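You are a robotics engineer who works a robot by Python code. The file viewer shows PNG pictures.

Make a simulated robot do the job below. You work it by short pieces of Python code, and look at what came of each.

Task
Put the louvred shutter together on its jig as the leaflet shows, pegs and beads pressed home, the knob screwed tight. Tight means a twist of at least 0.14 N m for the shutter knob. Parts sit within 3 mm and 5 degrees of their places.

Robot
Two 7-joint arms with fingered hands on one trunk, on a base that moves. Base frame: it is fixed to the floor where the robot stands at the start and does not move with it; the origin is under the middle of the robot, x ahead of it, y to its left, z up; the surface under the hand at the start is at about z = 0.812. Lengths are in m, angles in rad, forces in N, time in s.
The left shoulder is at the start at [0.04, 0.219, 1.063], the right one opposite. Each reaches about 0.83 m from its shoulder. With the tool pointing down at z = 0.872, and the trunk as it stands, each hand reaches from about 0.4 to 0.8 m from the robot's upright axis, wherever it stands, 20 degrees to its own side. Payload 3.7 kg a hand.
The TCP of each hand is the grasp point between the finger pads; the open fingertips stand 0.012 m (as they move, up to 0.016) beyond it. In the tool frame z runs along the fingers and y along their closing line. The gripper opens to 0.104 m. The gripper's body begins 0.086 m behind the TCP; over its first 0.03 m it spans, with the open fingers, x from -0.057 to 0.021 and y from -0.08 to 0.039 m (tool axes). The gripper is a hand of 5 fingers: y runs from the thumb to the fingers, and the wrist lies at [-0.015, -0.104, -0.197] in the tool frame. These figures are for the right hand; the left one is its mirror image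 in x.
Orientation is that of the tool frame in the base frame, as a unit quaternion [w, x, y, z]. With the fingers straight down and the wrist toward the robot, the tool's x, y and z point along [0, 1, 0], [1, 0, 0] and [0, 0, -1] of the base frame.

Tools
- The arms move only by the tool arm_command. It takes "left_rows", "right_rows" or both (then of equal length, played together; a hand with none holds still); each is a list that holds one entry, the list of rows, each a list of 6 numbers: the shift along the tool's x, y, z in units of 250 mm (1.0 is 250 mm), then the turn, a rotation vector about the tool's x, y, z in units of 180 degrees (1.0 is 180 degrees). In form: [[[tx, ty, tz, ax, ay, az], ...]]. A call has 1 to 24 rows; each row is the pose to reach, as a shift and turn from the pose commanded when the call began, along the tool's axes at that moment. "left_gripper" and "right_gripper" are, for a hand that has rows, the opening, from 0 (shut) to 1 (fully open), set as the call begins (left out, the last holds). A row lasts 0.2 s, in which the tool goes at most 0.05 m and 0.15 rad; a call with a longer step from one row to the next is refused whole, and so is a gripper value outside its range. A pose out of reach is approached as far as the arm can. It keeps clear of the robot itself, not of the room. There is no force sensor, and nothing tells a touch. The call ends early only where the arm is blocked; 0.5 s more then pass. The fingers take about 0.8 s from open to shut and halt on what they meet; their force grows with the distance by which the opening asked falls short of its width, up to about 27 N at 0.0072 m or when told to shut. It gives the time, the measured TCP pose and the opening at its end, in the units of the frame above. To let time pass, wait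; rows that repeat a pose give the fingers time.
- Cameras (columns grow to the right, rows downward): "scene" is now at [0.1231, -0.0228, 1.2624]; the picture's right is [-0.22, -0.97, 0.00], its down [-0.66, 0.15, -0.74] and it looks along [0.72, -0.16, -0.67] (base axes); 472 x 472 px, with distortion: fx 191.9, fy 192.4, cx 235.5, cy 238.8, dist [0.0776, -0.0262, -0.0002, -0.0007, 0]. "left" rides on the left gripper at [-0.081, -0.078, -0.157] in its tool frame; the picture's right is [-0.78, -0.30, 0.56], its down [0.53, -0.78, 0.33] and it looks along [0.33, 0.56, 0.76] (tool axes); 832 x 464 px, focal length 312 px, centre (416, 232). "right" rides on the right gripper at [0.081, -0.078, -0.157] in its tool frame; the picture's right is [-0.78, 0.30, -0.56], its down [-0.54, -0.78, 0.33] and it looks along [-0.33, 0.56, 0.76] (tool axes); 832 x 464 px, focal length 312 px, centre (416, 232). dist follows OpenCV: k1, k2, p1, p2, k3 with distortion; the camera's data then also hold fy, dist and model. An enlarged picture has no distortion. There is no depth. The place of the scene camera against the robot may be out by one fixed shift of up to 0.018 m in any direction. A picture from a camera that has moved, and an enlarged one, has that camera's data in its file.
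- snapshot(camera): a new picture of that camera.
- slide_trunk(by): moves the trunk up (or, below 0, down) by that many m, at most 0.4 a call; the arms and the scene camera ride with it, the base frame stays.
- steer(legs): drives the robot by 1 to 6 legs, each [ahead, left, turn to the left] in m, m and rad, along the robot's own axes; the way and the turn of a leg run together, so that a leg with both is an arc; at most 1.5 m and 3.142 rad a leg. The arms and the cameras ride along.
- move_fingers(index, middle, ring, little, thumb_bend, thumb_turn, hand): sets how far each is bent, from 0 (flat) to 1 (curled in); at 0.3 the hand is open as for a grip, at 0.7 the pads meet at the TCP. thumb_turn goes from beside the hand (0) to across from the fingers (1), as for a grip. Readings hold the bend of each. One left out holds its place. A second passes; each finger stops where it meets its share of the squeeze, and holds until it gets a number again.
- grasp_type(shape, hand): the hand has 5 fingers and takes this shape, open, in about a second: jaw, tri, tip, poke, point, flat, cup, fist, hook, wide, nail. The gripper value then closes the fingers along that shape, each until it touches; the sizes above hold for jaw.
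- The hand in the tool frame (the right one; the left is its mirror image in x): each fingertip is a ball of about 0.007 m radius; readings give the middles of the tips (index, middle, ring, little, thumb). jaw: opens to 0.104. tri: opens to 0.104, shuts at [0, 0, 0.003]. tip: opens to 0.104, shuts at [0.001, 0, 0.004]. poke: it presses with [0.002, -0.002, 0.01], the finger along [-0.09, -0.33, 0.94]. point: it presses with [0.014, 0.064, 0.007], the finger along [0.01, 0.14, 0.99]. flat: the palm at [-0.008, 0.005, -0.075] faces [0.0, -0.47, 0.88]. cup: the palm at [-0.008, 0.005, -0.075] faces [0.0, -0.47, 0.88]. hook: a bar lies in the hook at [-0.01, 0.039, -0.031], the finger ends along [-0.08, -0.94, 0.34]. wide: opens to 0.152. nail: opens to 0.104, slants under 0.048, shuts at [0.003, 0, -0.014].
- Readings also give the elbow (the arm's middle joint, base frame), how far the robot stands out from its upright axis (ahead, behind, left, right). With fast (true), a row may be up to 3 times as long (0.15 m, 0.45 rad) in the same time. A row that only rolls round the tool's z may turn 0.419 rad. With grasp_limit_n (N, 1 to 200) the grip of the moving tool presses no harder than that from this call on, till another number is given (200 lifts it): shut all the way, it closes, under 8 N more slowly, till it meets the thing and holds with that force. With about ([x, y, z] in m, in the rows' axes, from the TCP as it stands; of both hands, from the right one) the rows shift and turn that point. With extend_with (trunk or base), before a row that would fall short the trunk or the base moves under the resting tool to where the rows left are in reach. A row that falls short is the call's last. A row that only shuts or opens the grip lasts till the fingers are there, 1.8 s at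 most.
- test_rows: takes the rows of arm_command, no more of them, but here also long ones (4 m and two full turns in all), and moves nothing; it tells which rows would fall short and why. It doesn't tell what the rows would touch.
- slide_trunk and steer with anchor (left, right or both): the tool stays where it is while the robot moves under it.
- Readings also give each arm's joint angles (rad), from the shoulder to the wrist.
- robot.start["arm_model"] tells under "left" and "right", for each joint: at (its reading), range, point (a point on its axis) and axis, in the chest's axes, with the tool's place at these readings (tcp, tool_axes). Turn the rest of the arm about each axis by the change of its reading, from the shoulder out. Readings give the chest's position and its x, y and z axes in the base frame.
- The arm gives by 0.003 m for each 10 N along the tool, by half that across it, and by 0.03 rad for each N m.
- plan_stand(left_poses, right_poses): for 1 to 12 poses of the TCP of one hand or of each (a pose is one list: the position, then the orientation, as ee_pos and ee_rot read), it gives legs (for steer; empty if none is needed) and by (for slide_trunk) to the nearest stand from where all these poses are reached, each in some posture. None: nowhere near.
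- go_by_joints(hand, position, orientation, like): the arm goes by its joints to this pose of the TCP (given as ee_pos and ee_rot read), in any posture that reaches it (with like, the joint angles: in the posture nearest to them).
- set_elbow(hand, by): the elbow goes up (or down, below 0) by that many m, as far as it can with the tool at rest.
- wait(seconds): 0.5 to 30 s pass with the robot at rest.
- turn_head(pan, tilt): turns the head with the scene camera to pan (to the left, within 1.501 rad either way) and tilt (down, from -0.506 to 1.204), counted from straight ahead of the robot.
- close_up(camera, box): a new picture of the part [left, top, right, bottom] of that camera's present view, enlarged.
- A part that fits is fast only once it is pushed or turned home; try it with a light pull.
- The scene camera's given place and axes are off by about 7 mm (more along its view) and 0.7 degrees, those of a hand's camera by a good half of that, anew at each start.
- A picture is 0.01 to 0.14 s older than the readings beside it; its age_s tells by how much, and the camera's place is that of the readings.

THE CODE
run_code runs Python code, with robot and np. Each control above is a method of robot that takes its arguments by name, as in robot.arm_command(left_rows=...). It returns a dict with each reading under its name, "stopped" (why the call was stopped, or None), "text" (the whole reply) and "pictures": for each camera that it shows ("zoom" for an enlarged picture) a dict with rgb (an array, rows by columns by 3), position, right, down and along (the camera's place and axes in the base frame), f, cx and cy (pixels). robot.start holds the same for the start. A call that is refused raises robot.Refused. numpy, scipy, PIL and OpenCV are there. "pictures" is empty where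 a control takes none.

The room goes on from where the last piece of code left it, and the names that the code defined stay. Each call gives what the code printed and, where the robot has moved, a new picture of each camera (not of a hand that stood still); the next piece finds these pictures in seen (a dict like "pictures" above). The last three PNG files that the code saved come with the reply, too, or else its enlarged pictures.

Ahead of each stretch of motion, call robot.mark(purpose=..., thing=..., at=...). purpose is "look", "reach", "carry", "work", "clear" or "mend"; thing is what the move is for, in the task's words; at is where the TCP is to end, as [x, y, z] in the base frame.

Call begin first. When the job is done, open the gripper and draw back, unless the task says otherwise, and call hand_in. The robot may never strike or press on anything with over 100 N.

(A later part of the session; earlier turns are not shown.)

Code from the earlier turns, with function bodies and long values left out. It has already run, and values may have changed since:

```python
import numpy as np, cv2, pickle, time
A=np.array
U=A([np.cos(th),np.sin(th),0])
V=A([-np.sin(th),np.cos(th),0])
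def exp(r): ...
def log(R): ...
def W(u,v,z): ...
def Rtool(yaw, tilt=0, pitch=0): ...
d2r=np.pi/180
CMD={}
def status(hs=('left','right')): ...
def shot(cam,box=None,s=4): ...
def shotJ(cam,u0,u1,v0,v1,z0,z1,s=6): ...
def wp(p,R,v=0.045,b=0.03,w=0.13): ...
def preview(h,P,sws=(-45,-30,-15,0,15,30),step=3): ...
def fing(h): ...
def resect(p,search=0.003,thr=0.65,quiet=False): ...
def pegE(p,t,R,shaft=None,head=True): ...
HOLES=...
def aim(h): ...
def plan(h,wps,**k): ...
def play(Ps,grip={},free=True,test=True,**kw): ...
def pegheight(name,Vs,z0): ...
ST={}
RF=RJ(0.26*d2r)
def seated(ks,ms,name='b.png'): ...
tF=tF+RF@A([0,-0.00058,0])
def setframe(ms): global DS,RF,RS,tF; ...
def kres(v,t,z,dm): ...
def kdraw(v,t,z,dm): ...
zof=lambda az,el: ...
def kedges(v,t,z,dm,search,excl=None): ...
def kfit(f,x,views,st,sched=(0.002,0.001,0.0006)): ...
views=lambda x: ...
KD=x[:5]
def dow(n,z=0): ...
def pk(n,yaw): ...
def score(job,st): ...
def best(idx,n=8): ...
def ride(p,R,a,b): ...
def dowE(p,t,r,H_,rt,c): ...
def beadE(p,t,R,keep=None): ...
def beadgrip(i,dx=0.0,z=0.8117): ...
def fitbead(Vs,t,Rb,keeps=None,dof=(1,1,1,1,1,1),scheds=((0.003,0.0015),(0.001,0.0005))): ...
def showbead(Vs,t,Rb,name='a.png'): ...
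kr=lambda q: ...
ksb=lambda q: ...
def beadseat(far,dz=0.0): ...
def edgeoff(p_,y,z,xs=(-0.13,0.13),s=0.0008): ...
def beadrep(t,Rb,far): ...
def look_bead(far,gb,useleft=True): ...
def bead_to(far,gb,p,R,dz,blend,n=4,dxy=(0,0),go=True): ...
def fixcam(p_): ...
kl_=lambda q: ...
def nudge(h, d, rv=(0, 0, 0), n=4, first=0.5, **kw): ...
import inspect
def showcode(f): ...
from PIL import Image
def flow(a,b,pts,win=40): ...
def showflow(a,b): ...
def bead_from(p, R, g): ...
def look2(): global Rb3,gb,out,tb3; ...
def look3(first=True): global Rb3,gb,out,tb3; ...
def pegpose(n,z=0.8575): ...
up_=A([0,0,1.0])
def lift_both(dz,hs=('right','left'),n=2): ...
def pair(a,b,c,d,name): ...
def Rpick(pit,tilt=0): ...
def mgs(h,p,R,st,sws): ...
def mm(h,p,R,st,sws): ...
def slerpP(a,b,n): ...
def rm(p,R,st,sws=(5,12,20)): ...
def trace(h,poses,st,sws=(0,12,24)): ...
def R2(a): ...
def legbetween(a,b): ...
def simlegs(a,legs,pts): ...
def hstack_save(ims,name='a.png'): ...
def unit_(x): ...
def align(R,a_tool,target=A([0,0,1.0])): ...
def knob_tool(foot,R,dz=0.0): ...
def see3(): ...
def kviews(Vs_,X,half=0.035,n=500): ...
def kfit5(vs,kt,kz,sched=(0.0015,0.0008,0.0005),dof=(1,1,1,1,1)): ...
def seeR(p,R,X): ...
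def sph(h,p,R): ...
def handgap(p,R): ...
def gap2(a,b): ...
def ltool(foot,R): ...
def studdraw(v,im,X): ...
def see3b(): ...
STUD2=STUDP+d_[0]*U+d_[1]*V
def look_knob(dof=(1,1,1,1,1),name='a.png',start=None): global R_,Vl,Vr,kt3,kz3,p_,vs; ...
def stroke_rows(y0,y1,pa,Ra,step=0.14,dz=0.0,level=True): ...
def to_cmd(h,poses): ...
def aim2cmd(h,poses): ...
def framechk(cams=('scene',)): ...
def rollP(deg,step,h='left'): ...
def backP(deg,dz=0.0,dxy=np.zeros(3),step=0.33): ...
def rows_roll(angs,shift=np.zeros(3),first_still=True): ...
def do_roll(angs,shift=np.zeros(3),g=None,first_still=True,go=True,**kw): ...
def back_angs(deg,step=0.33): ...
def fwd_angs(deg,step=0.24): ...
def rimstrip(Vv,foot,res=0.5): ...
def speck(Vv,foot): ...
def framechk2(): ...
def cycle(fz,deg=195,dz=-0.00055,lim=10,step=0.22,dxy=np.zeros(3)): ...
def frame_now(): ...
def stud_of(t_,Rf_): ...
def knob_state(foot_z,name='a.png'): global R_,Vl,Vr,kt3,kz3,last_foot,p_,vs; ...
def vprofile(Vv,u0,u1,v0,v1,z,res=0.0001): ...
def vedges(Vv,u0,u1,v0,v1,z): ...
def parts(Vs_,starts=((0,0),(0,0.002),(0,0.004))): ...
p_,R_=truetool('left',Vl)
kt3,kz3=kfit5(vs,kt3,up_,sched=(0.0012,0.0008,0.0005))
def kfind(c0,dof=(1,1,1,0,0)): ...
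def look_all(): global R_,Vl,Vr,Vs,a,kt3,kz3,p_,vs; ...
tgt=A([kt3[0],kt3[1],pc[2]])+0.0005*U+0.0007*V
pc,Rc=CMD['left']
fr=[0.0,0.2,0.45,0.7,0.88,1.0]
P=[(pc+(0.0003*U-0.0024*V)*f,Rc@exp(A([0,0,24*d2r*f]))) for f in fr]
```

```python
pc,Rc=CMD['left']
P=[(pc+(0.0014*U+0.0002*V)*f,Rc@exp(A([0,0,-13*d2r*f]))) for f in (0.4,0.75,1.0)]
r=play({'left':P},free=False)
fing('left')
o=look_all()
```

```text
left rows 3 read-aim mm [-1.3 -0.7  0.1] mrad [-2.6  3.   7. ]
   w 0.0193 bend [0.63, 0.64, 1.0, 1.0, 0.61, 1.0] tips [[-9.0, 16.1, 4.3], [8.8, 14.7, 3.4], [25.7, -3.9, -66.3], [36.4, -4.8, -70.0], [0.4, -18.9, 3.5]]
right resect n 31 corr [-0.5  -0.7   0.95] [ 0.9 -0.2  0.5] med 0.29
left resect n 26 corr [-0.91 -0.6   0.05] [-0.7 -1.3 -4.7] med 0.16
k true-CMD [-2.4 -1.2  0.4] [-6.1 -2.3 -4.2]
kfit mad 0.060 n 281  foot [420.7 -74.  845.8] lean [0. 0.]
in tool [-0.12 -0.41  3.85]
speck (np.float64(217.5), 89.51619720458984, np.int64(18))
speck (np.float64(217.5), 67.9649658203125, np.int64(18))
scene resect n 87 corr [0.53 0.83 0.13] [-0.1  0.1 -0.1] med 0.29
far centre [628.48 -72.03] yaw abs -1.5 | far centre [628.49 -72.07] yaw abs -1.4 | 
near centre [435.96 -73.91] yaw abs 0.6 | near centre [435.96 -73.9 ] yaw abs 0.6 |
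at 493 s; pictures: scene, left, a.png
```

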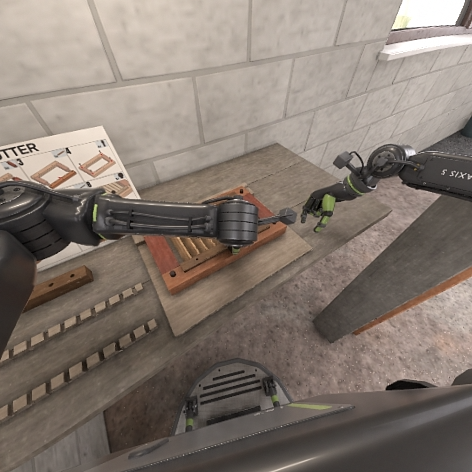

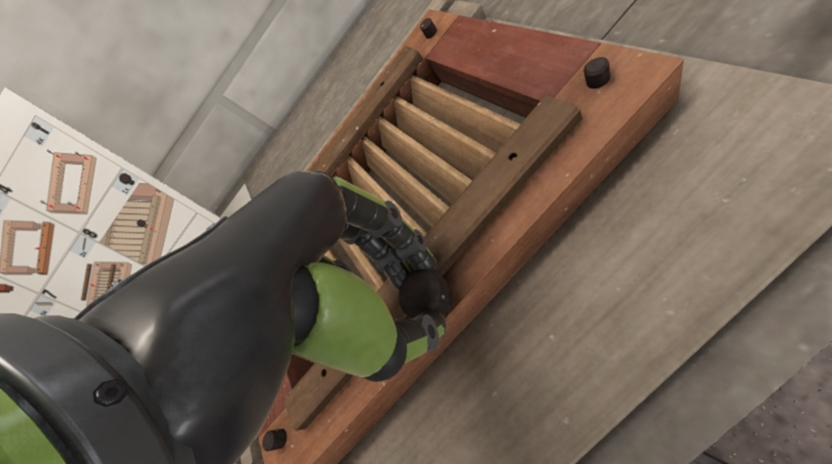

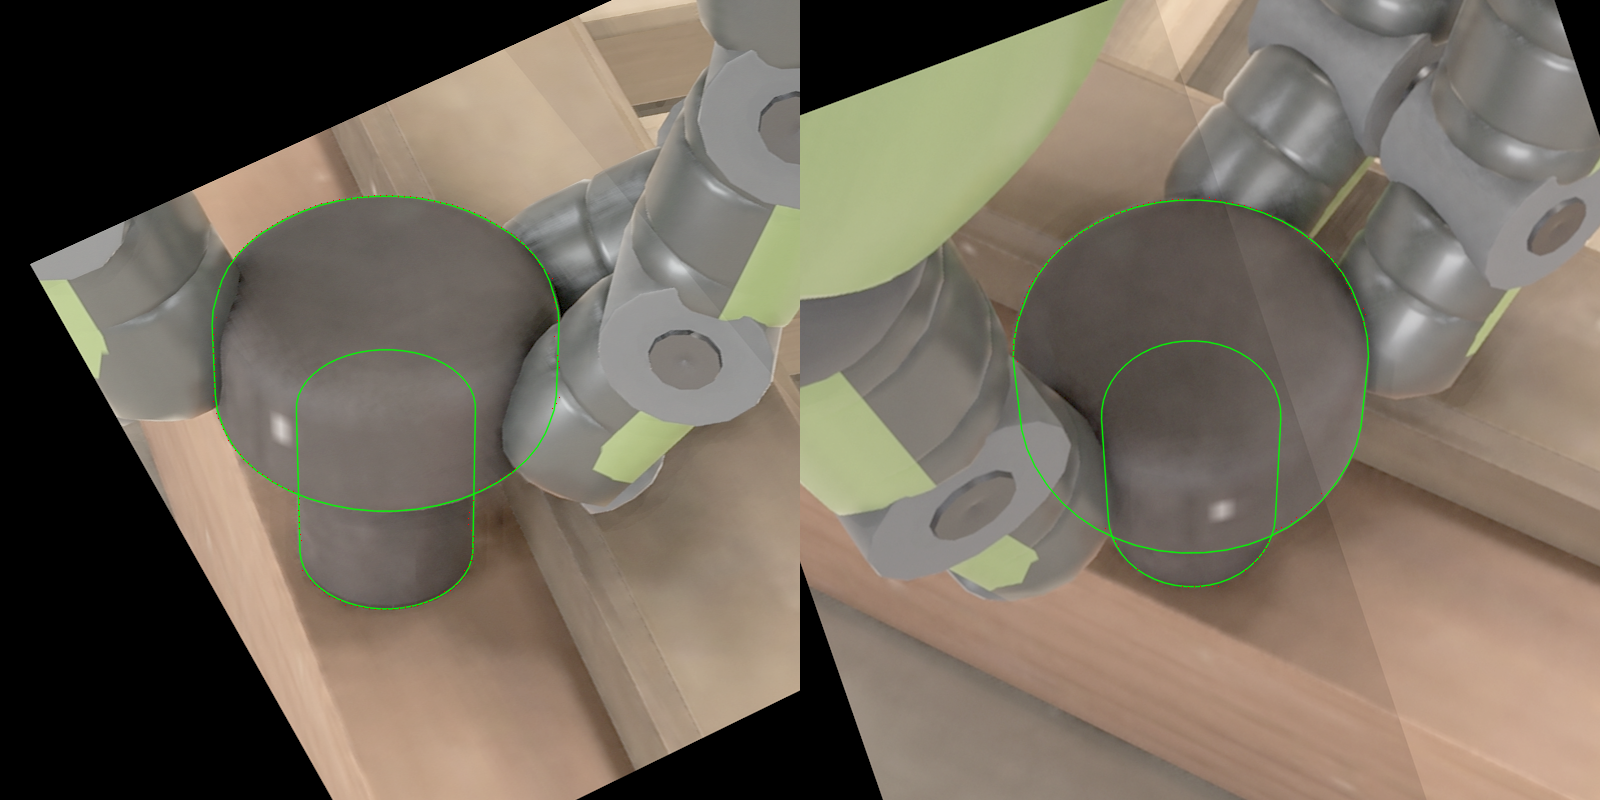

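```python
r=nudge('left',0.0022*U+0.0011*V,n=2,first=0.7)
fing('left')
o=look_all()
```

```text
left rows 2 read-aim mm [-2.3 -1.3 -0.2] mrad [-2.4  5.8  7. ]
   w 0.0191 bend [0.63, 0.64, 1.0, 1.0, 0.61, 1.0] tips [[-9.0, 16.1, 4.3], [9.4, 14.9, 2.9], [25.7, -3.9, -66.3], [36.4, -4.8, -70.0], [0.4, -18.9, 3.5]]
right resect n 32 corr [-0.48 -0.7   0.91] [ 1.1 -0.2  0.6] med 0.33
left resect n 26 corr [ 0.37  0.39 -0.14] [-0.2  0.8 -2.4] med 0.21
k true-CMD [-3.8 -1.9  0.4] [-6.3  0.4  1.6]
kfit mad 0.053 n 277  foot [421.1 -73.4 845.8] lean [0. 0.]
in tool [-0.07 -0.79  3.8 ]
speck (np.float64(217.5), 99.71625518798828, np.int64(18))
speck (np.float64(217.5), 71.24313354492188, np.int64(18))
scene resect n 87 corr [0.5  0.81 0.2 ] [-0.1  0.1 -0.1] med 0.30
far centre [627.68 -72.1 ] yaw abs 4.7 | far centre [627.33 -72.11] yaw abs 7.3 | 
near centre [436.39 -73.35] yaw abs 1.2 | near centre [436.39 -73.35] yaw abs 1.2 |
at 494 s; pictures: scene, a.png
```

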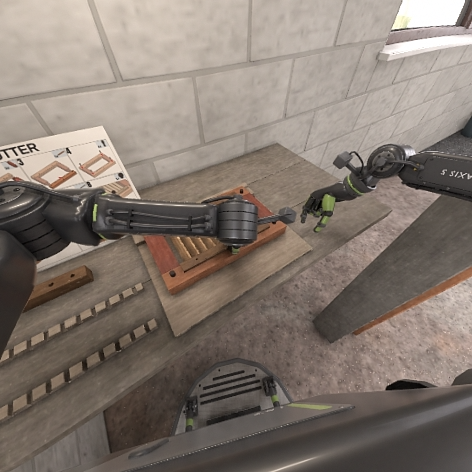

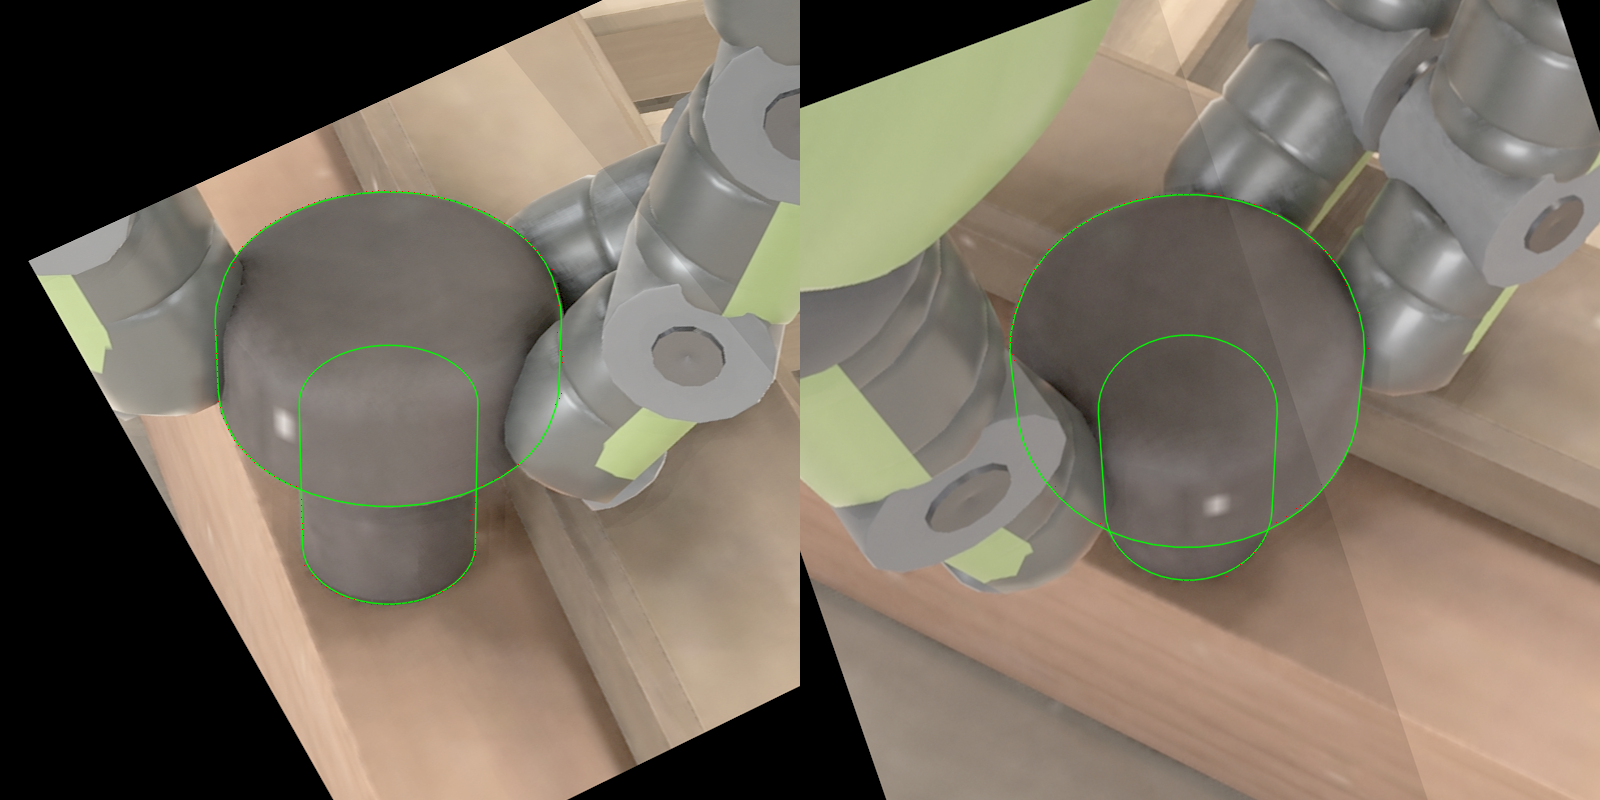

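```python
robot.mark(purpose="clear", thing="shutter knob", at=[round(float(x),4) for x in W(0.50,0.22,0.97)])
r=nudge('left',-0.0022*U-0.0008*V,n=2,first=0.7,grip={'left':0.050/0.104})
l0,RL0=aim('left'); p0,R0=aim('right')
Lend=(W(0.50,0.22,0.97),Rtool(-62*d2r,0,0))
PL=plan('left',[wp(l0+0.055*up_,RL0,v=0.02,b=0.025),wp(Lend[0],Lend[1],v=0.045)])
Rend=(W(0.40,-0.37,0.95),Rtool(-8*d2r,0,15*d2r))
for v_ in (0.02,0.015,0.012,0.01):
    PR=plan('right',[wp(Rend[0],Rend[1],v=v_)])
    if len(PR)>=len(PL)-1: break
print(len(PL),len(PR))
preview('left',PL,sws=(-30,-15,0)); preview('right',PR,sws=(0,12,24))
```

```text
left rows 2 read-aim mm [ 0.4 -0.6 -0.6] mrad [1.5 1.3 2.6]
11 11
[ 0.424 -0.072  0.905] [-18.   0.   0.] mg [0.02 0.15 0.31] pillar [0.51 0.51 0.51] wall 0.43
[0.448 0.02  0.942] [-32.   0.  -0.] mg [0.1  0.27 0.35] pillar [0.63 0.63 0.63] wall 0.31
[0.48  0.144 0.959] [-50.   0.  -0.] mg [0.19 0.19 0.19] pillar [0.78 0.78 0.78] wall 0.14
[0.5  0.22 0.97] [-62.   0.  -0.] mg [0.27 0.27 0.27] pillar [0.85 0.85 0.85] wall 0.08
[ 0.37  -0.32   0.884] [-14.  17.  23.] mg [0.25 0.21 0.11] pillar [0.12 0.12 0.12] wall 1.05
[ 0.38  -0.337  0.907] [-12.  11.  21.] mg [0.17 0.12 0.02] pillar [0.12 0.12 0.12] wall 1.04
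[ 0.39  -0.355  0.929] [-10.   5.  18.] mg [ 0.07  0.02 -0.09] pillar [0.11 0.11 0.12] wall 1.04
[ 0.4   -0.37   0.949] [-8. -0. 15.] mg [-0.02 -0.09 -0.07] pillar [0.11 0.11 0.11] wall 1.04
at 496 s; pictures: scene, left
```

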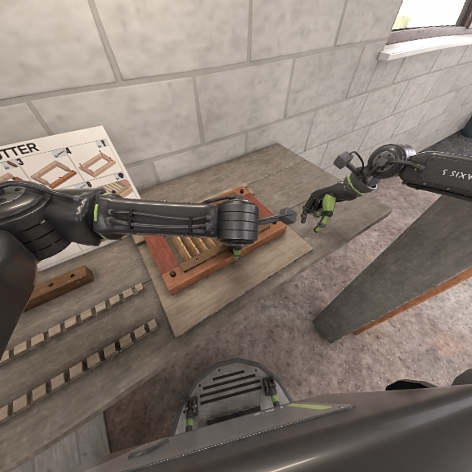

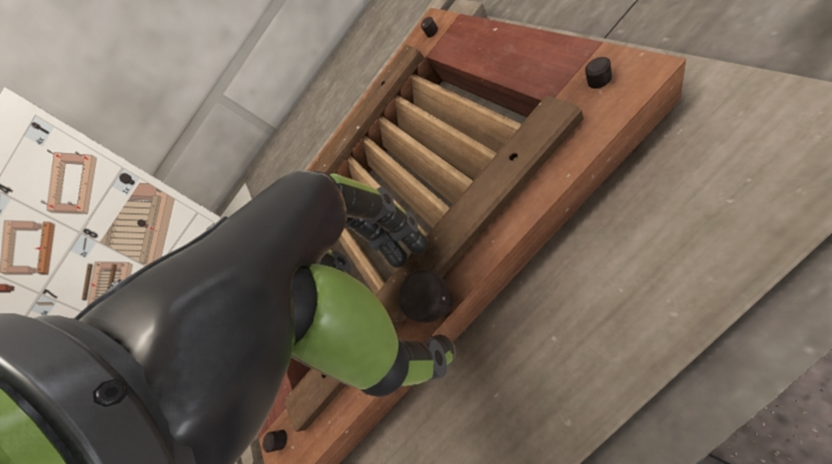

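```python
Lend=(W(0.47,0.125,0.99),Rtool(-45*d2r,0,0))
PL=plan('left',[wp(l0+0.06*up_,RL0,v=0.02,b=0.025),wp(Lend[0],Lend[1],v=0.04)])
Rend=(W(0.385,-0.36,0.94),Rtool(-20*d2r,8*d2r,8*d2r))
for v_ in (0.02,0.015,0.012,0.01):
    PR=plan('right',[wp(Rend[0],Rend[1],v=v_)])
    if len(PR)>=len(PL)-1: break
print(len(PL),len(PR))
preview('left',PL,sws=(-30,-15,0)); preview('right',PR,sws=(0,12,24))
```

```text
10 9
[ 0.424 -0.072  0.885] [-18.   0.   0.] mg [0.06 0.18 0.33] pillar [0.51 0.51 0.51] wall 0.43
[ 0.431 -0.043  0.942] [-22.   0.   0.] mg [-0.02  0.13  0.31] pillar [0.54 0.54 0.54] wall 0.4
[0.455 0.059 0.971] [-36.   0.  -0.] mg [0.11 0.27 0.27] pillar [0.67 0.67 0.67] wall 0.26
[0.47  0.125 0.99 ] [-45.   0.  -0.] mg [0.19 0.19 0.19] pillar [0.75 0.75 0.75] wall 0.17
[ 0.371 -0.326  0.893] [-17.  16.  19.] mg [0.34 0.31 0.23] pillar [0.13 0.13 0.13] wall 1.04
[ 0.378 -0.344  0.917] [-19.  12.  13.] mg [0.37 0.36 0.31] pillar [0.13 0.13 0.14] wall 1.04
[ 0.385 -0.36   0.939] [-20.   8.   8.] mg [0.4  0.35 0.37] pillar [0.13 0.14 0.14] wall 1.03
at 496 s; pictures: none, as the robot has not moved
```

```python
robot.mark(purpose="clear", thing="shutter", at=[round(float(x),4) for x in Lend[0]])
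r=play({'left':PL,'right':PR},grip={'left':0.08/0.104,'right':0.08/0.104})
status()
Vs=shotJ('scene',0.33,0.70,-0.32,0.17,0.8,0.88,6); resect(Vs)
Vl=shot('left',(330,0,832,400),5); resect(Vl)
Vr=shot('right',(0,0,480,400),5); resect(Vr)
o=parts([Vs,Vl,Vr],starts=((0.0,0.0008),))
Image.fromarray(Vs['rgb'].astype(np.uint8)).save('a.png')
Image.fromarray(Vl['rgb'].astype(np.uint8)).resize((1255,1000)).save('b.png')
Image.fromarray(Vr['rgb'].astype(np.uint8)).resize((1200,1000)).save('c.png')
```

```text
left rows 10 read-aim mm [ 0.7 -0.7  0.5] mrad [-1.8 -0.9  0.7]
right rows 10 read-aim mm [-1.3  0.3  1.2] mrad [-0.1 -2.6 -1.9]
t 497.9 base [0.052  0.1515] -0.376 chest z 1.1149
left [0.4707 0.1243 0.9905] [-44.96  -0.11  -0.03] w 0.08 q [ 1.681  0.953 -1.395  2.327  1.258 -1.36   1.007] sw -4 elb [0.444 0.497 1.141] clr [0.753 0.168 0.294]
right [ 0.3837 -0.3597  0.9412] [-20.1    7.86   8.05] w 0.0779 q [ 2.035  1.237 -2.04   1.758 -1.567  1.007 -2.592] sw 7 elb [ 0.002 -0.381  1.161] clr [0.134 0.732 0.319]
scene resect n 104 corr [ 0.49  1.   -0.11] [-0.3 -0.  -0.1] med 0.22
left resect n 21 corr [-1.68 -0.14 -0.08] [-0.1  1.  -1.4] med 0.27
right resect n 32 corr [-0.38  0.08  0.33] [ 0.  -0.1 -0.9] med 0.33
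far centre [628.27 -72.08] yaw abs 1.6 | 
near centre [436.43 -73.3 ] yaw abs 1.1 |
at 498 s; pictures: scene, right, left, a.png, b.png, c.png
```

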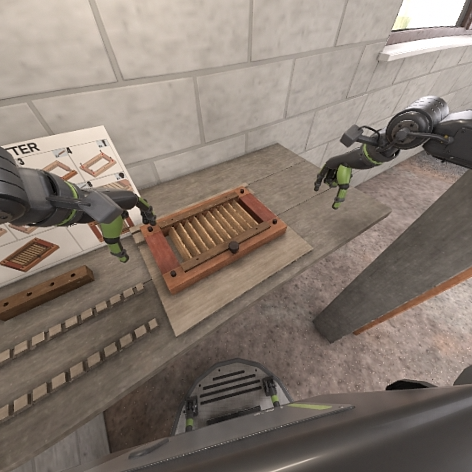

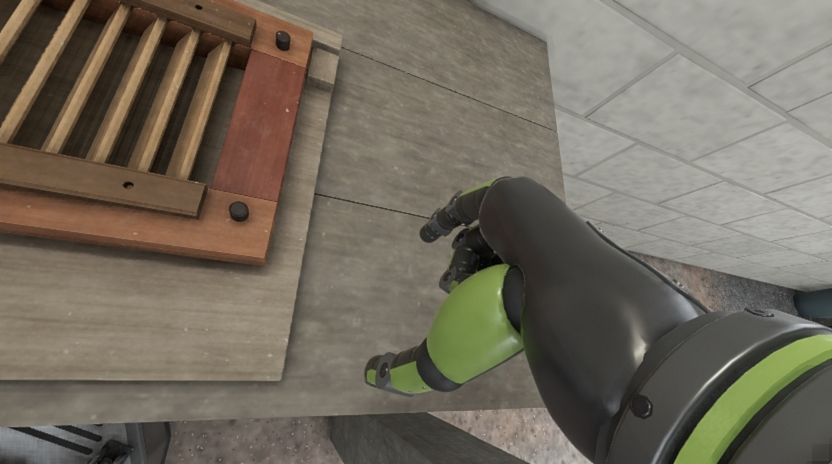

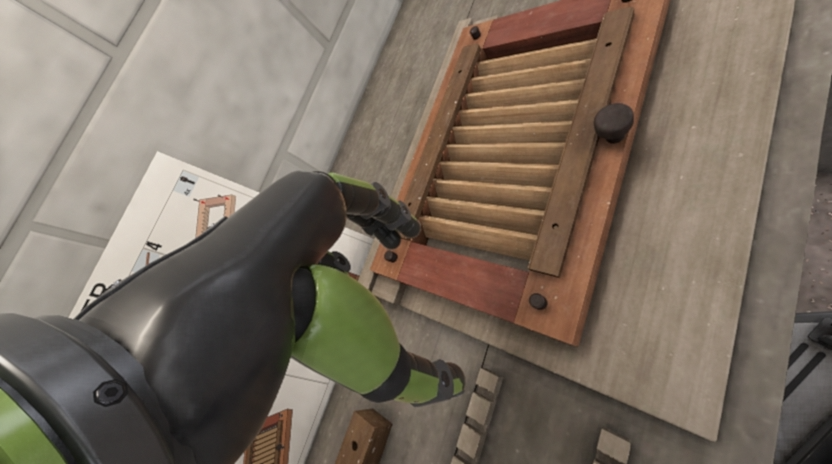

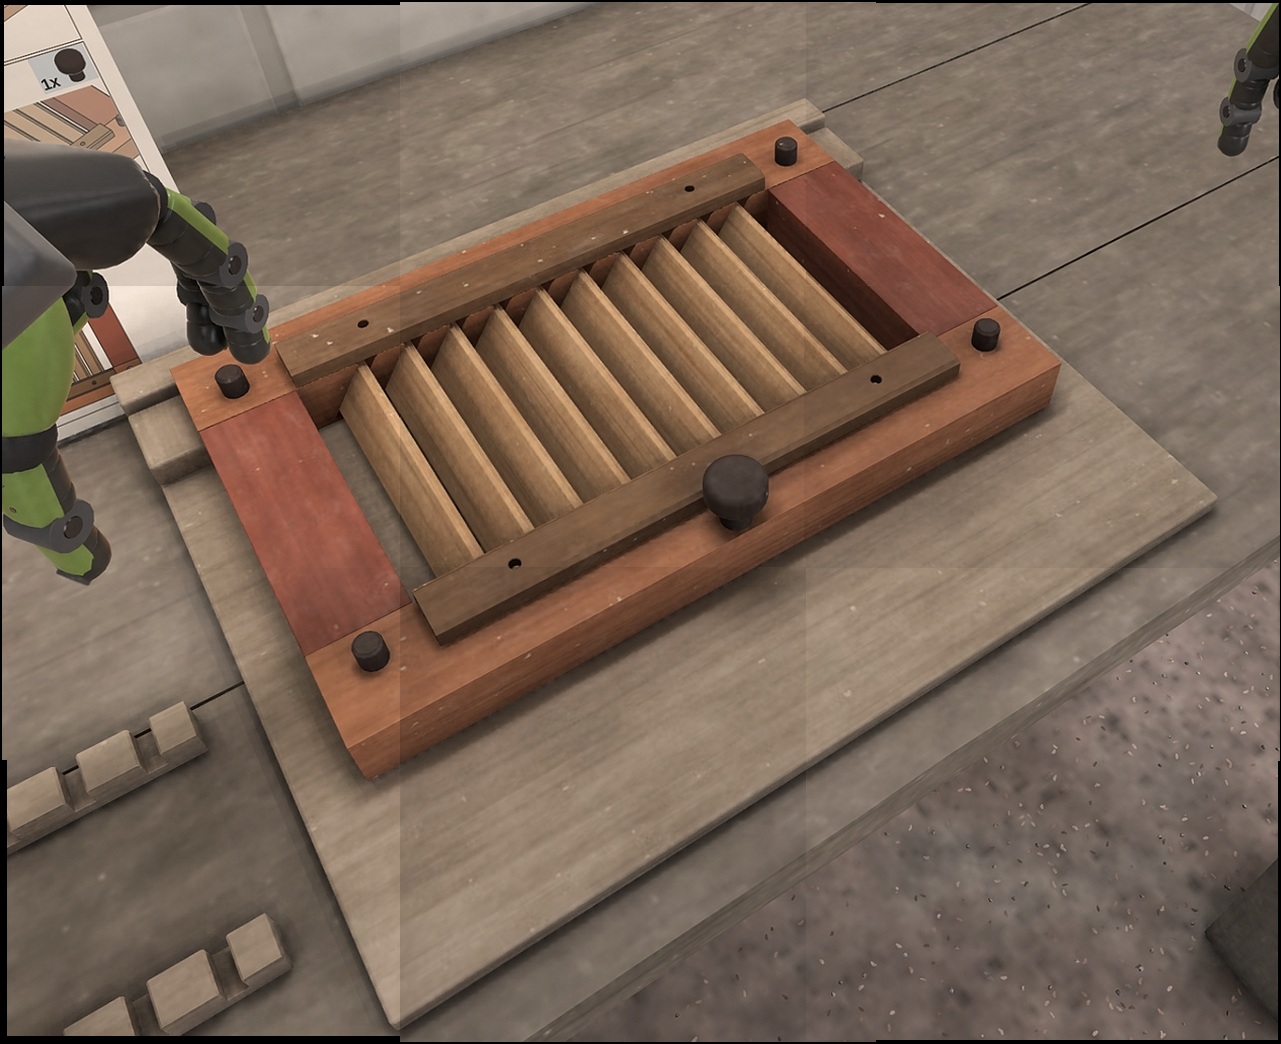

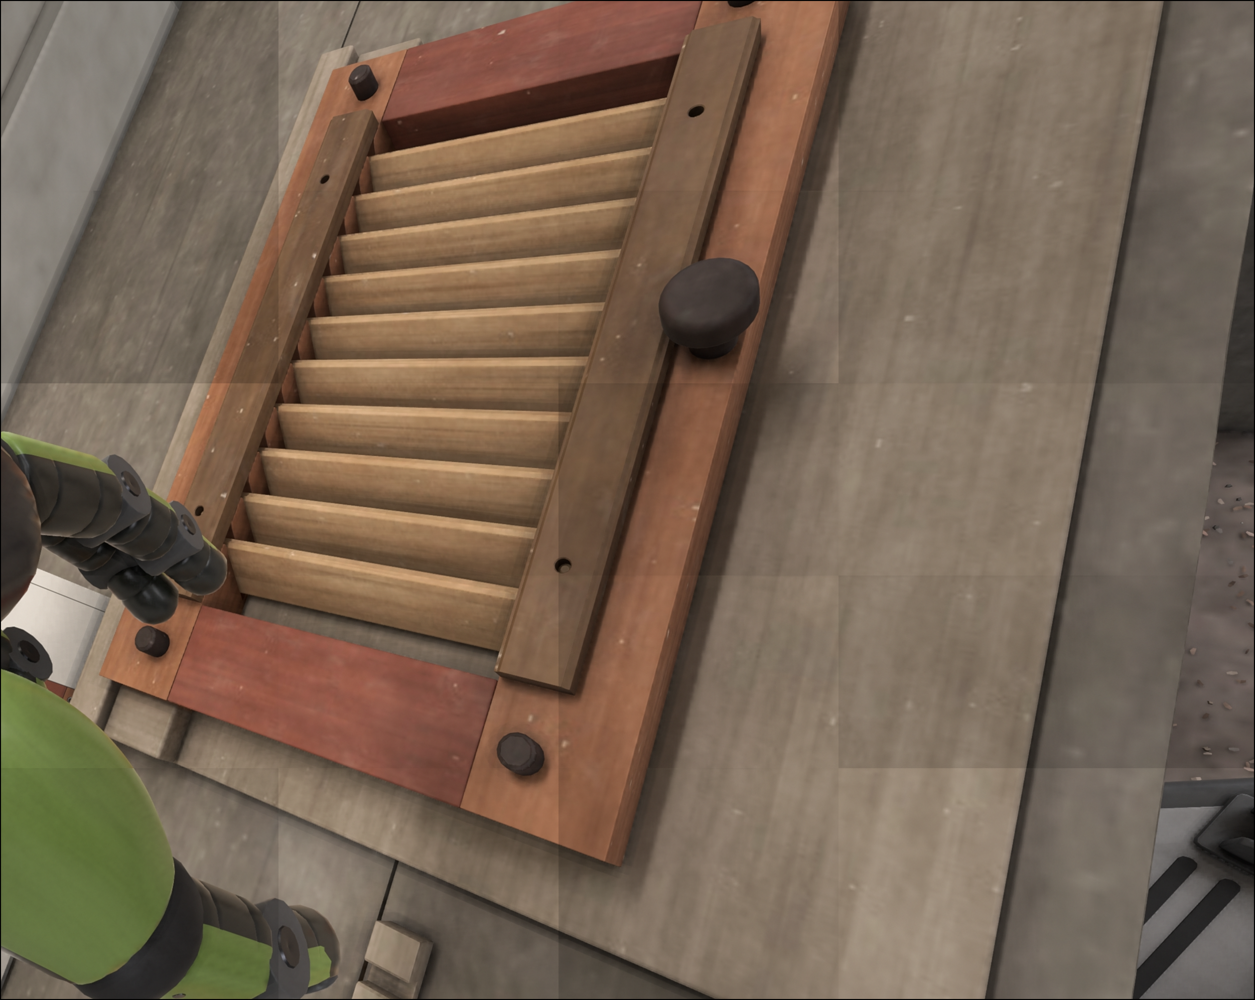

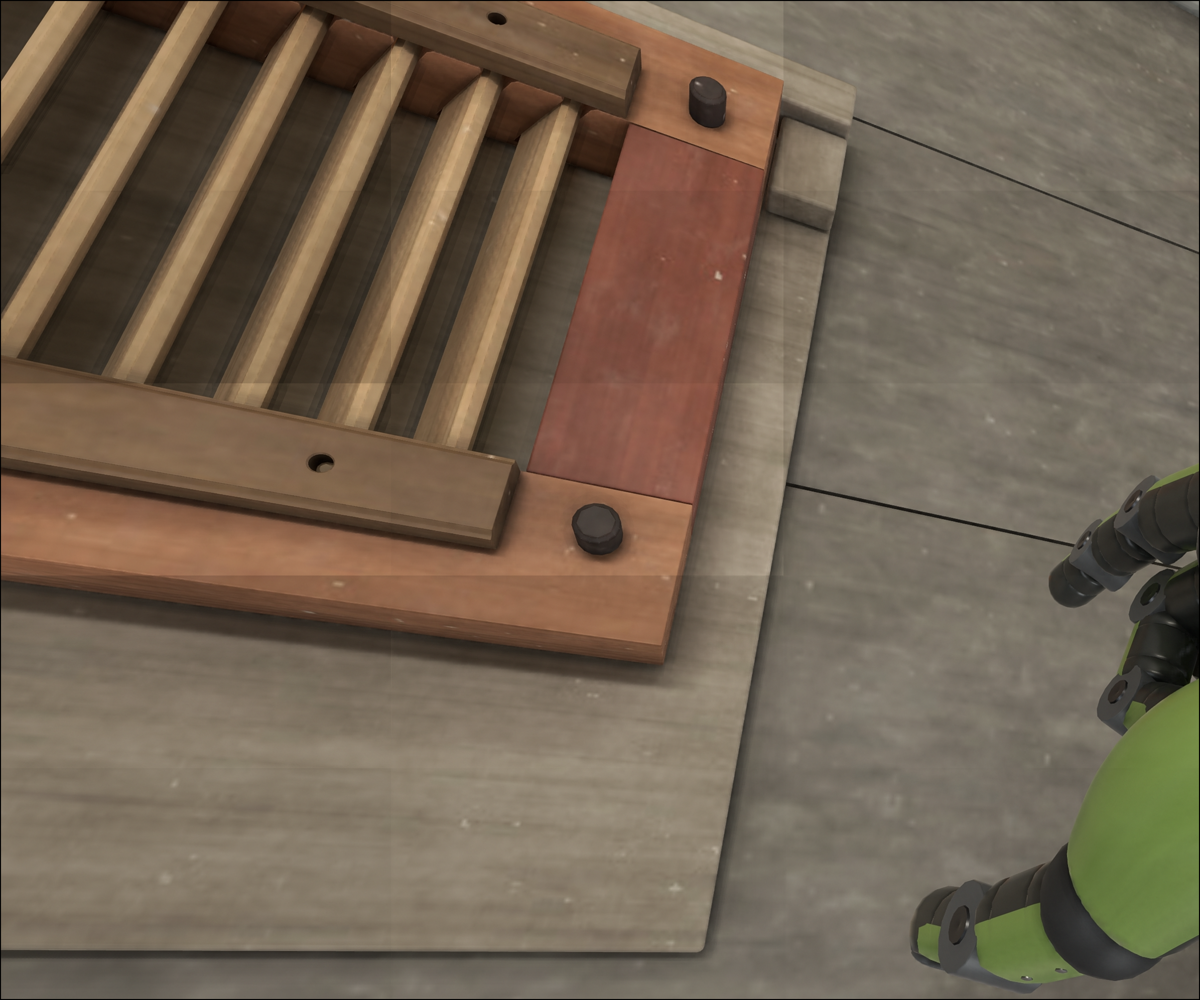

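```python
tf_,Rff=o['far']; tn_,Rfn=o['near']
views3=[Vs,Vl,Vr]
# pegs
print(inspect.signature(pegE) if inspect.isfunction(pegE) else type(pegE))
H0=dict(HOLES)
for n in ('FL','FR','NL','NR'):
    t_,Rr_=(tf_,Rff) if n[0]=='F' else (tn_,Rfn)
    HOLES[n]=t_+Rr_@A([0.0922 if n[0]=='F' else -0.0918,0.17 if n[1]=='L' else -0.17,0.0]); HOLES[n][2]=0.846
    vv=[Vs,Vl] if n[1]=='L' else ([Vs,Vr] if n=='NR' else views3)
    pegheight(n,vv,(0.0,))
# beads
for far_,(t_,Rr_) in ((True,(tf_,Rff)),(False,(tn_,Rfn))):
    tb_,Rb_=beadseat(far_,0.0)
    tb0=t_+Rr_@(RF.T@(tb_-tF)); Rb0=Rr_@RF.T@Rb_
    tb1,Rb1=fitbead(views3,tb0,Rb0,dof=(1,1,1,0,1,1),scheds=((0.001,0.0005),))
    print('bead',far_,'offset mm',np.round(RF.T@(tb1-tb0)*1000,2),'rot deg',np.round(log(Rb1@Rb0.T)/d2r,2))
# knob
vs=kviews((Vs,Vl),STUD2+0.018*up_,half=0.035,n=700)
kt4,kz4=kfit5(vs,A([kt3[0],kt3[1],0.846]),up_,sched=(0.0012,0.0008,0.0005))
print('knob from stud',np.round(RF.T@(kt4-stud_of(tn_,Rfn))*1000,2), 'speck',speck(Vs,kt4)[:2])
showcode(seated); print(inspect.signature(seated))
hstack_save([kdraw(v,kt4,kz4,KD) for v in vs])
```

```text
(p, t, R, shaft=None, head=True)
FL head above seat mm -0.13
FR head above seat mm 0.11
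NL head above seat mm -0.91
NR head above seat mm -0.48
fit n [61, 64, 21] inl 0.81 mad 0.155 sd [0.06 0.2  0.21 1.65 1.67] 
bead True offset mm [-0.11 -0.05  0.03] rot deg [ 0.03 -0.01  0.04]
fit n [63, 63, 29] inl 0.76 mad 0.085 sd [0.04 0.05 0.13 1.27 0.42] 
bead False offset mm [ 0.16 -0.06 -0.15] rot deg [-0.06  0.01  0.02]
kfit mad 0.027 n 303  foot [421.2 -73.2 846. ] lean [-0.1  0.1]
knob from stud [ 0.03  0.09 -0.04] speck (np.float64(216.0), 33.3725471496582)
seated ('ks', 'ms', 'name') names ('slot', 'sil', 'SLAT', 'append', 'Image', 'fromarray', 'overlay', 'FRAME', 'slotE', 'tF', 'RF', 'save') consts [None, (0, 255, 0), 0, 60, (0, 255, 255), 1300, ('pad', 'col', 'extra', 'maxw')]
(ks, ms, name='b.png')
at 498 s; pictures: a.png
```

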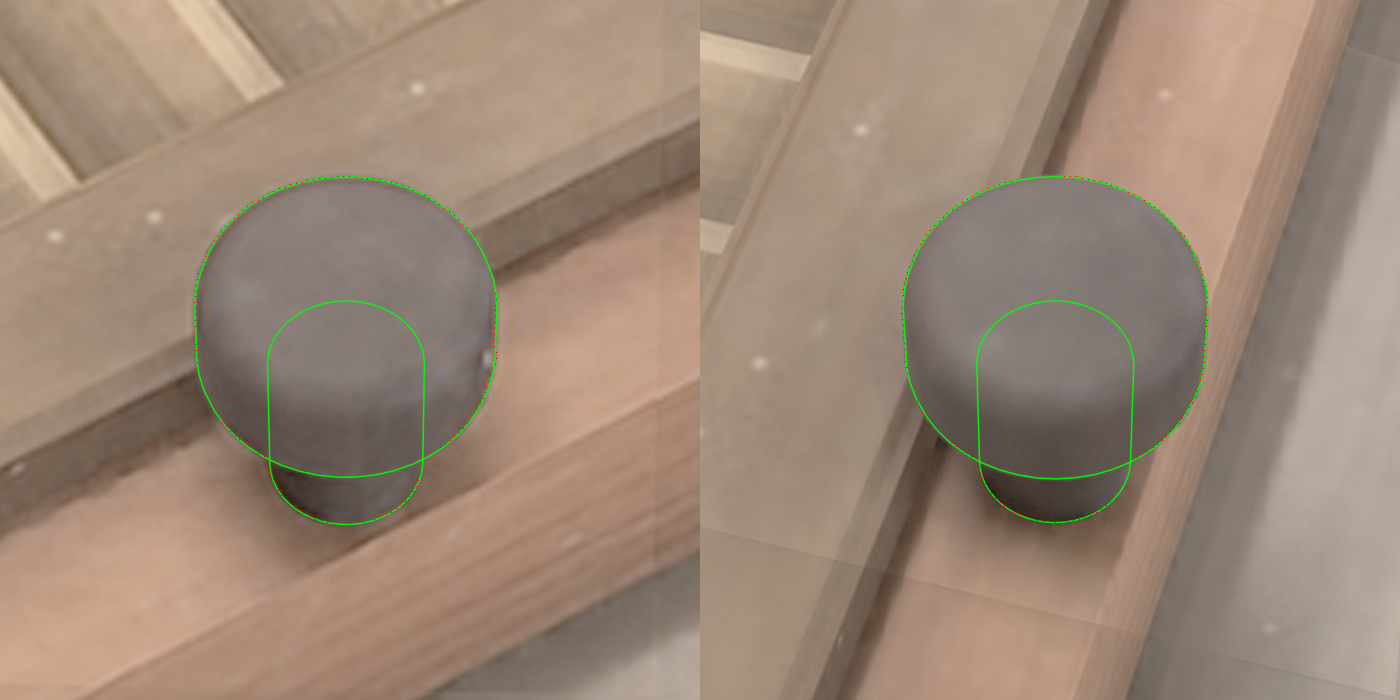

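```python
setframe([Vs,Vl,Vr])
try:
    seated(range(10),[Vl],'a.png')
except Exception as e:
    print('err',e)
    try: seated(range(1,11),[Vl],'a.png')
    except Exception as e2: print('err2',e2)
Vw=shot('scene',(0,100,420,420),4)
Image.fromarray(Vw['rgb'].astype(np.uint8)).save('b.png')
```

```text
Traceback (most recent call last):
  File "code276", line 1, in <module>
    setframe([Vs,Vl,Vr])
    ~~~~~~~~^^^^^^^^^^^^
  File "code152", line 3, in setframe
    a,b=fit([ms],FRAME,tF,RF,dof=(1,1,0,0,0,1),sched=(0.0015,0.0006),verbose=False);print('frame',np.round(RF.T@(a-tF)*1000,2),np.round(log(RF.T@b)*1000,1),desc(a,b))
        ~~~^^^^^^^^^^^^^^^^^^^^^^^^^^^^^^^^^^^^^^^^^^^^^^^^^^^^^^^^^^^^^^^^^^^^^^^^
TypeError: list indices must be integers or slices, not str
at 498 s; pictures: none, as the robot has not moved
```

```python
setframe(Vs)
try:
    seated(range(10),Vs,'a.png'); seated(range(10),Vl,'c.png')
except Exception as e:
    print('err',repr(e))
Vw=shot('scene',(0,100,420,420),4)
Image.fromarray(Vw['rgb'].astype(np.uint8)).save('b.png')
```

```text
frame [-0.1   0.65  0.  ] [ 0.   0.  -4.1] (array([536.33, -73.15, 846.  ]), array([0.07, 0.  , 0.  ]))
at 498 s; pictures: a.png, c.png, b.png
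```

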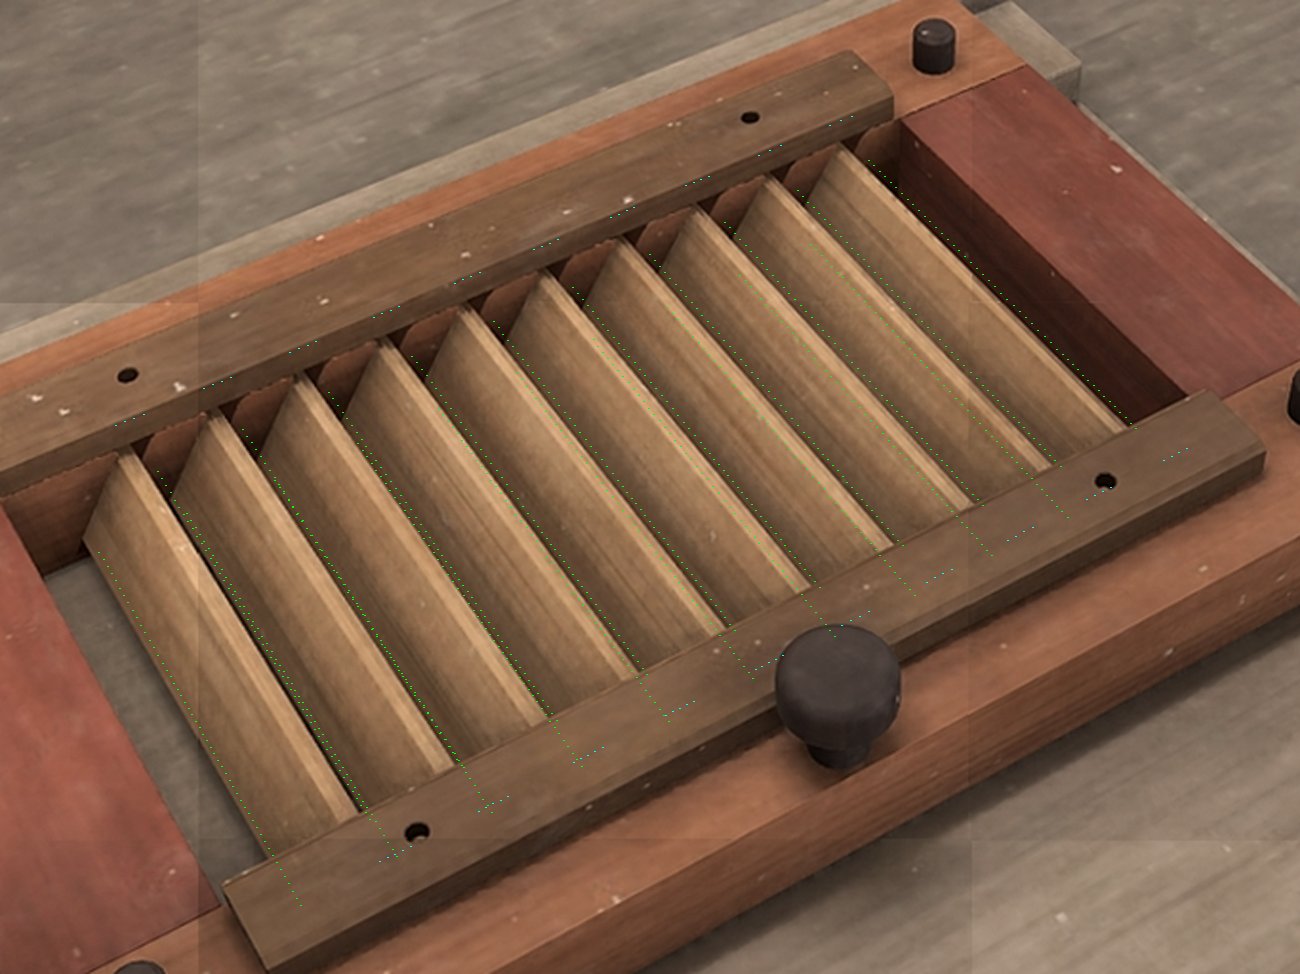

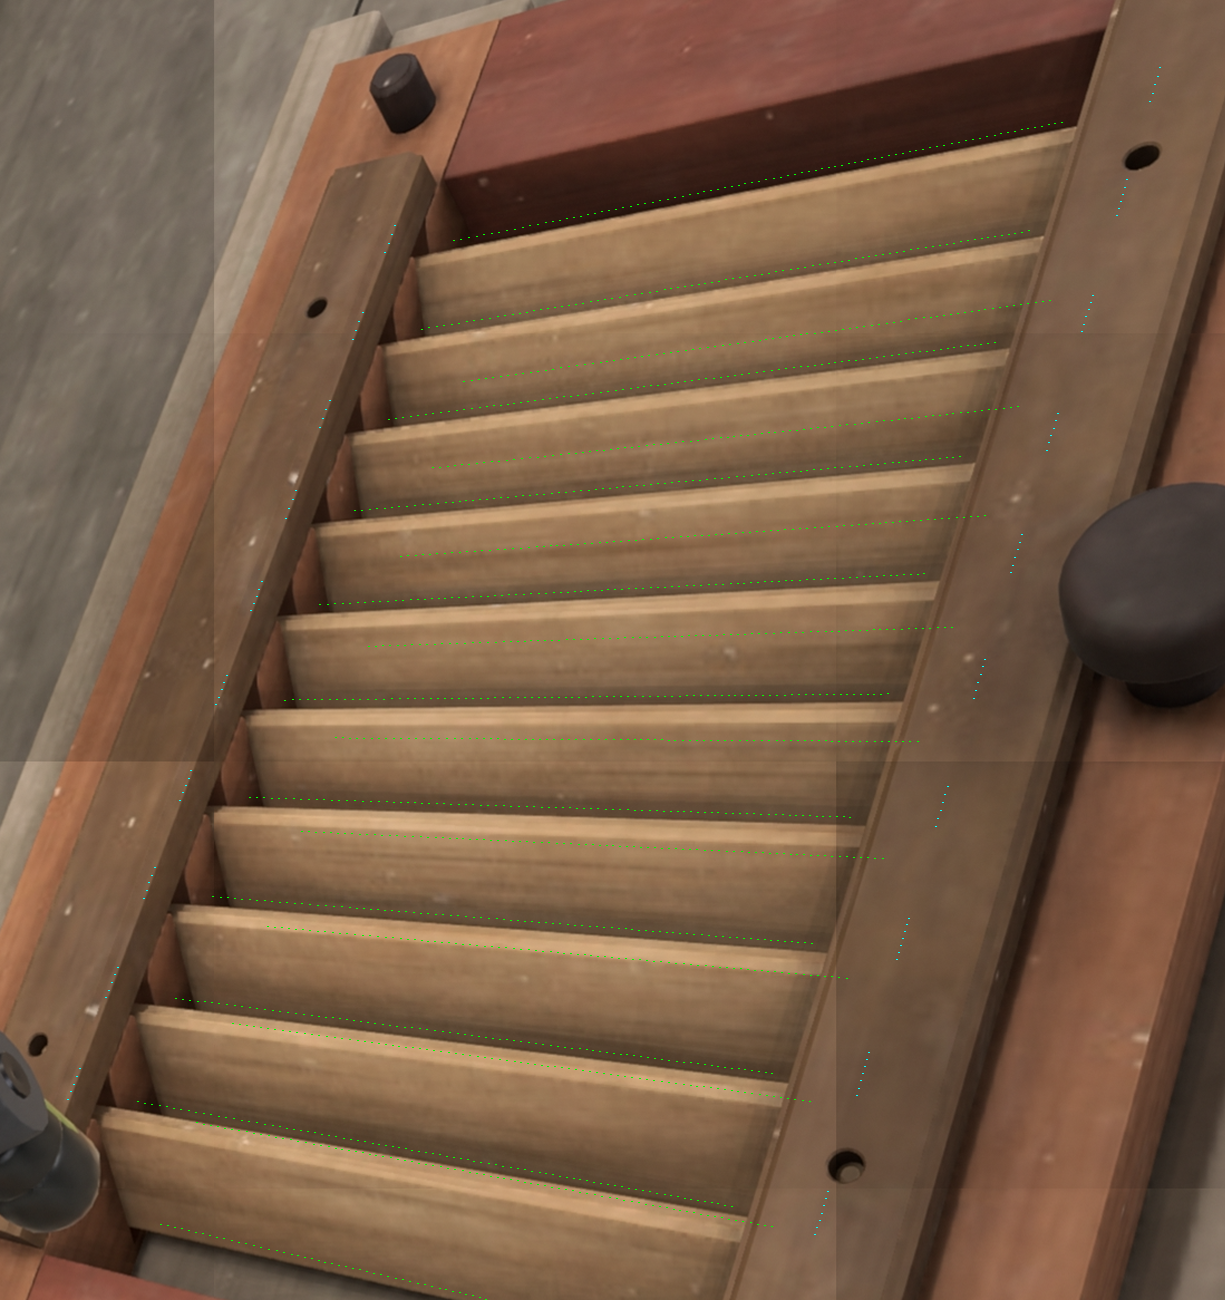

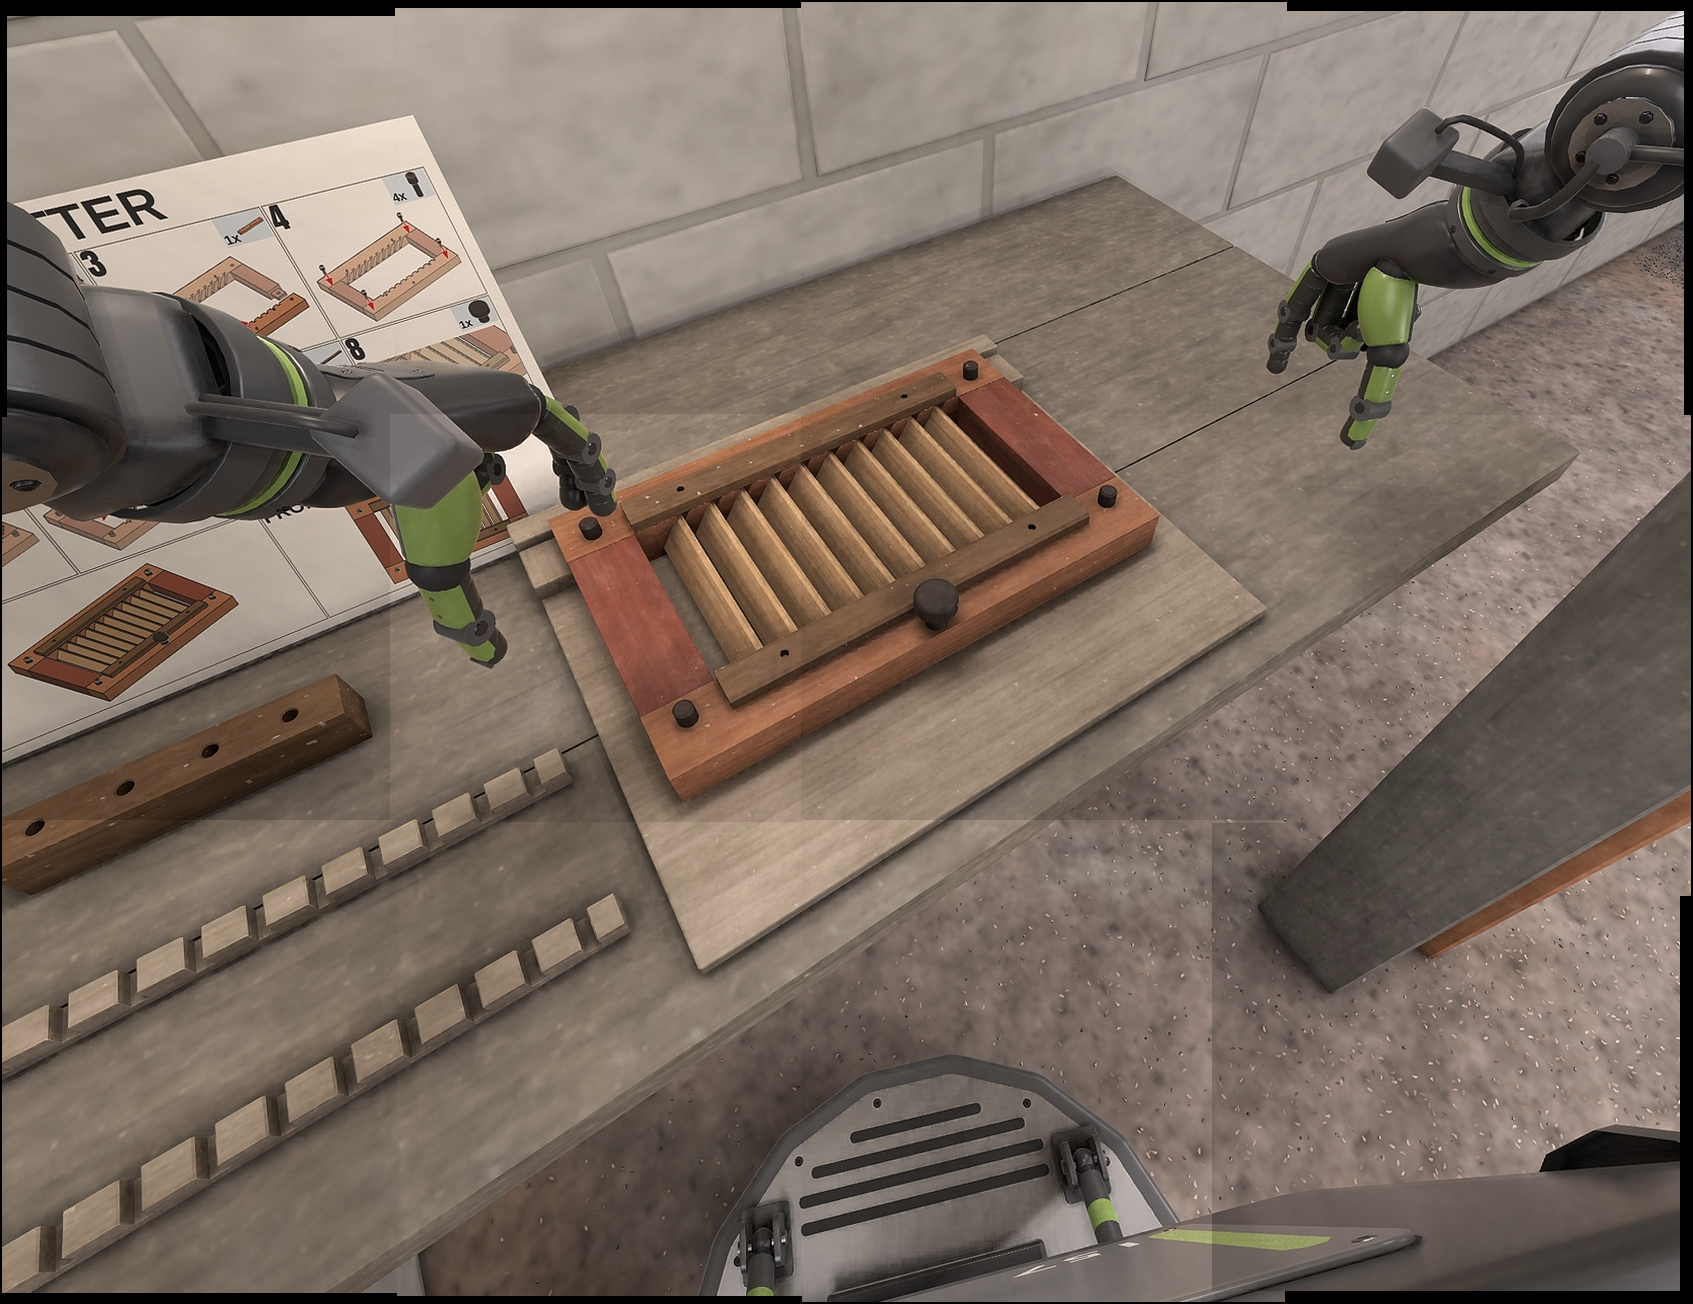

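Request:
hand_in()

```text
Handed in.
```

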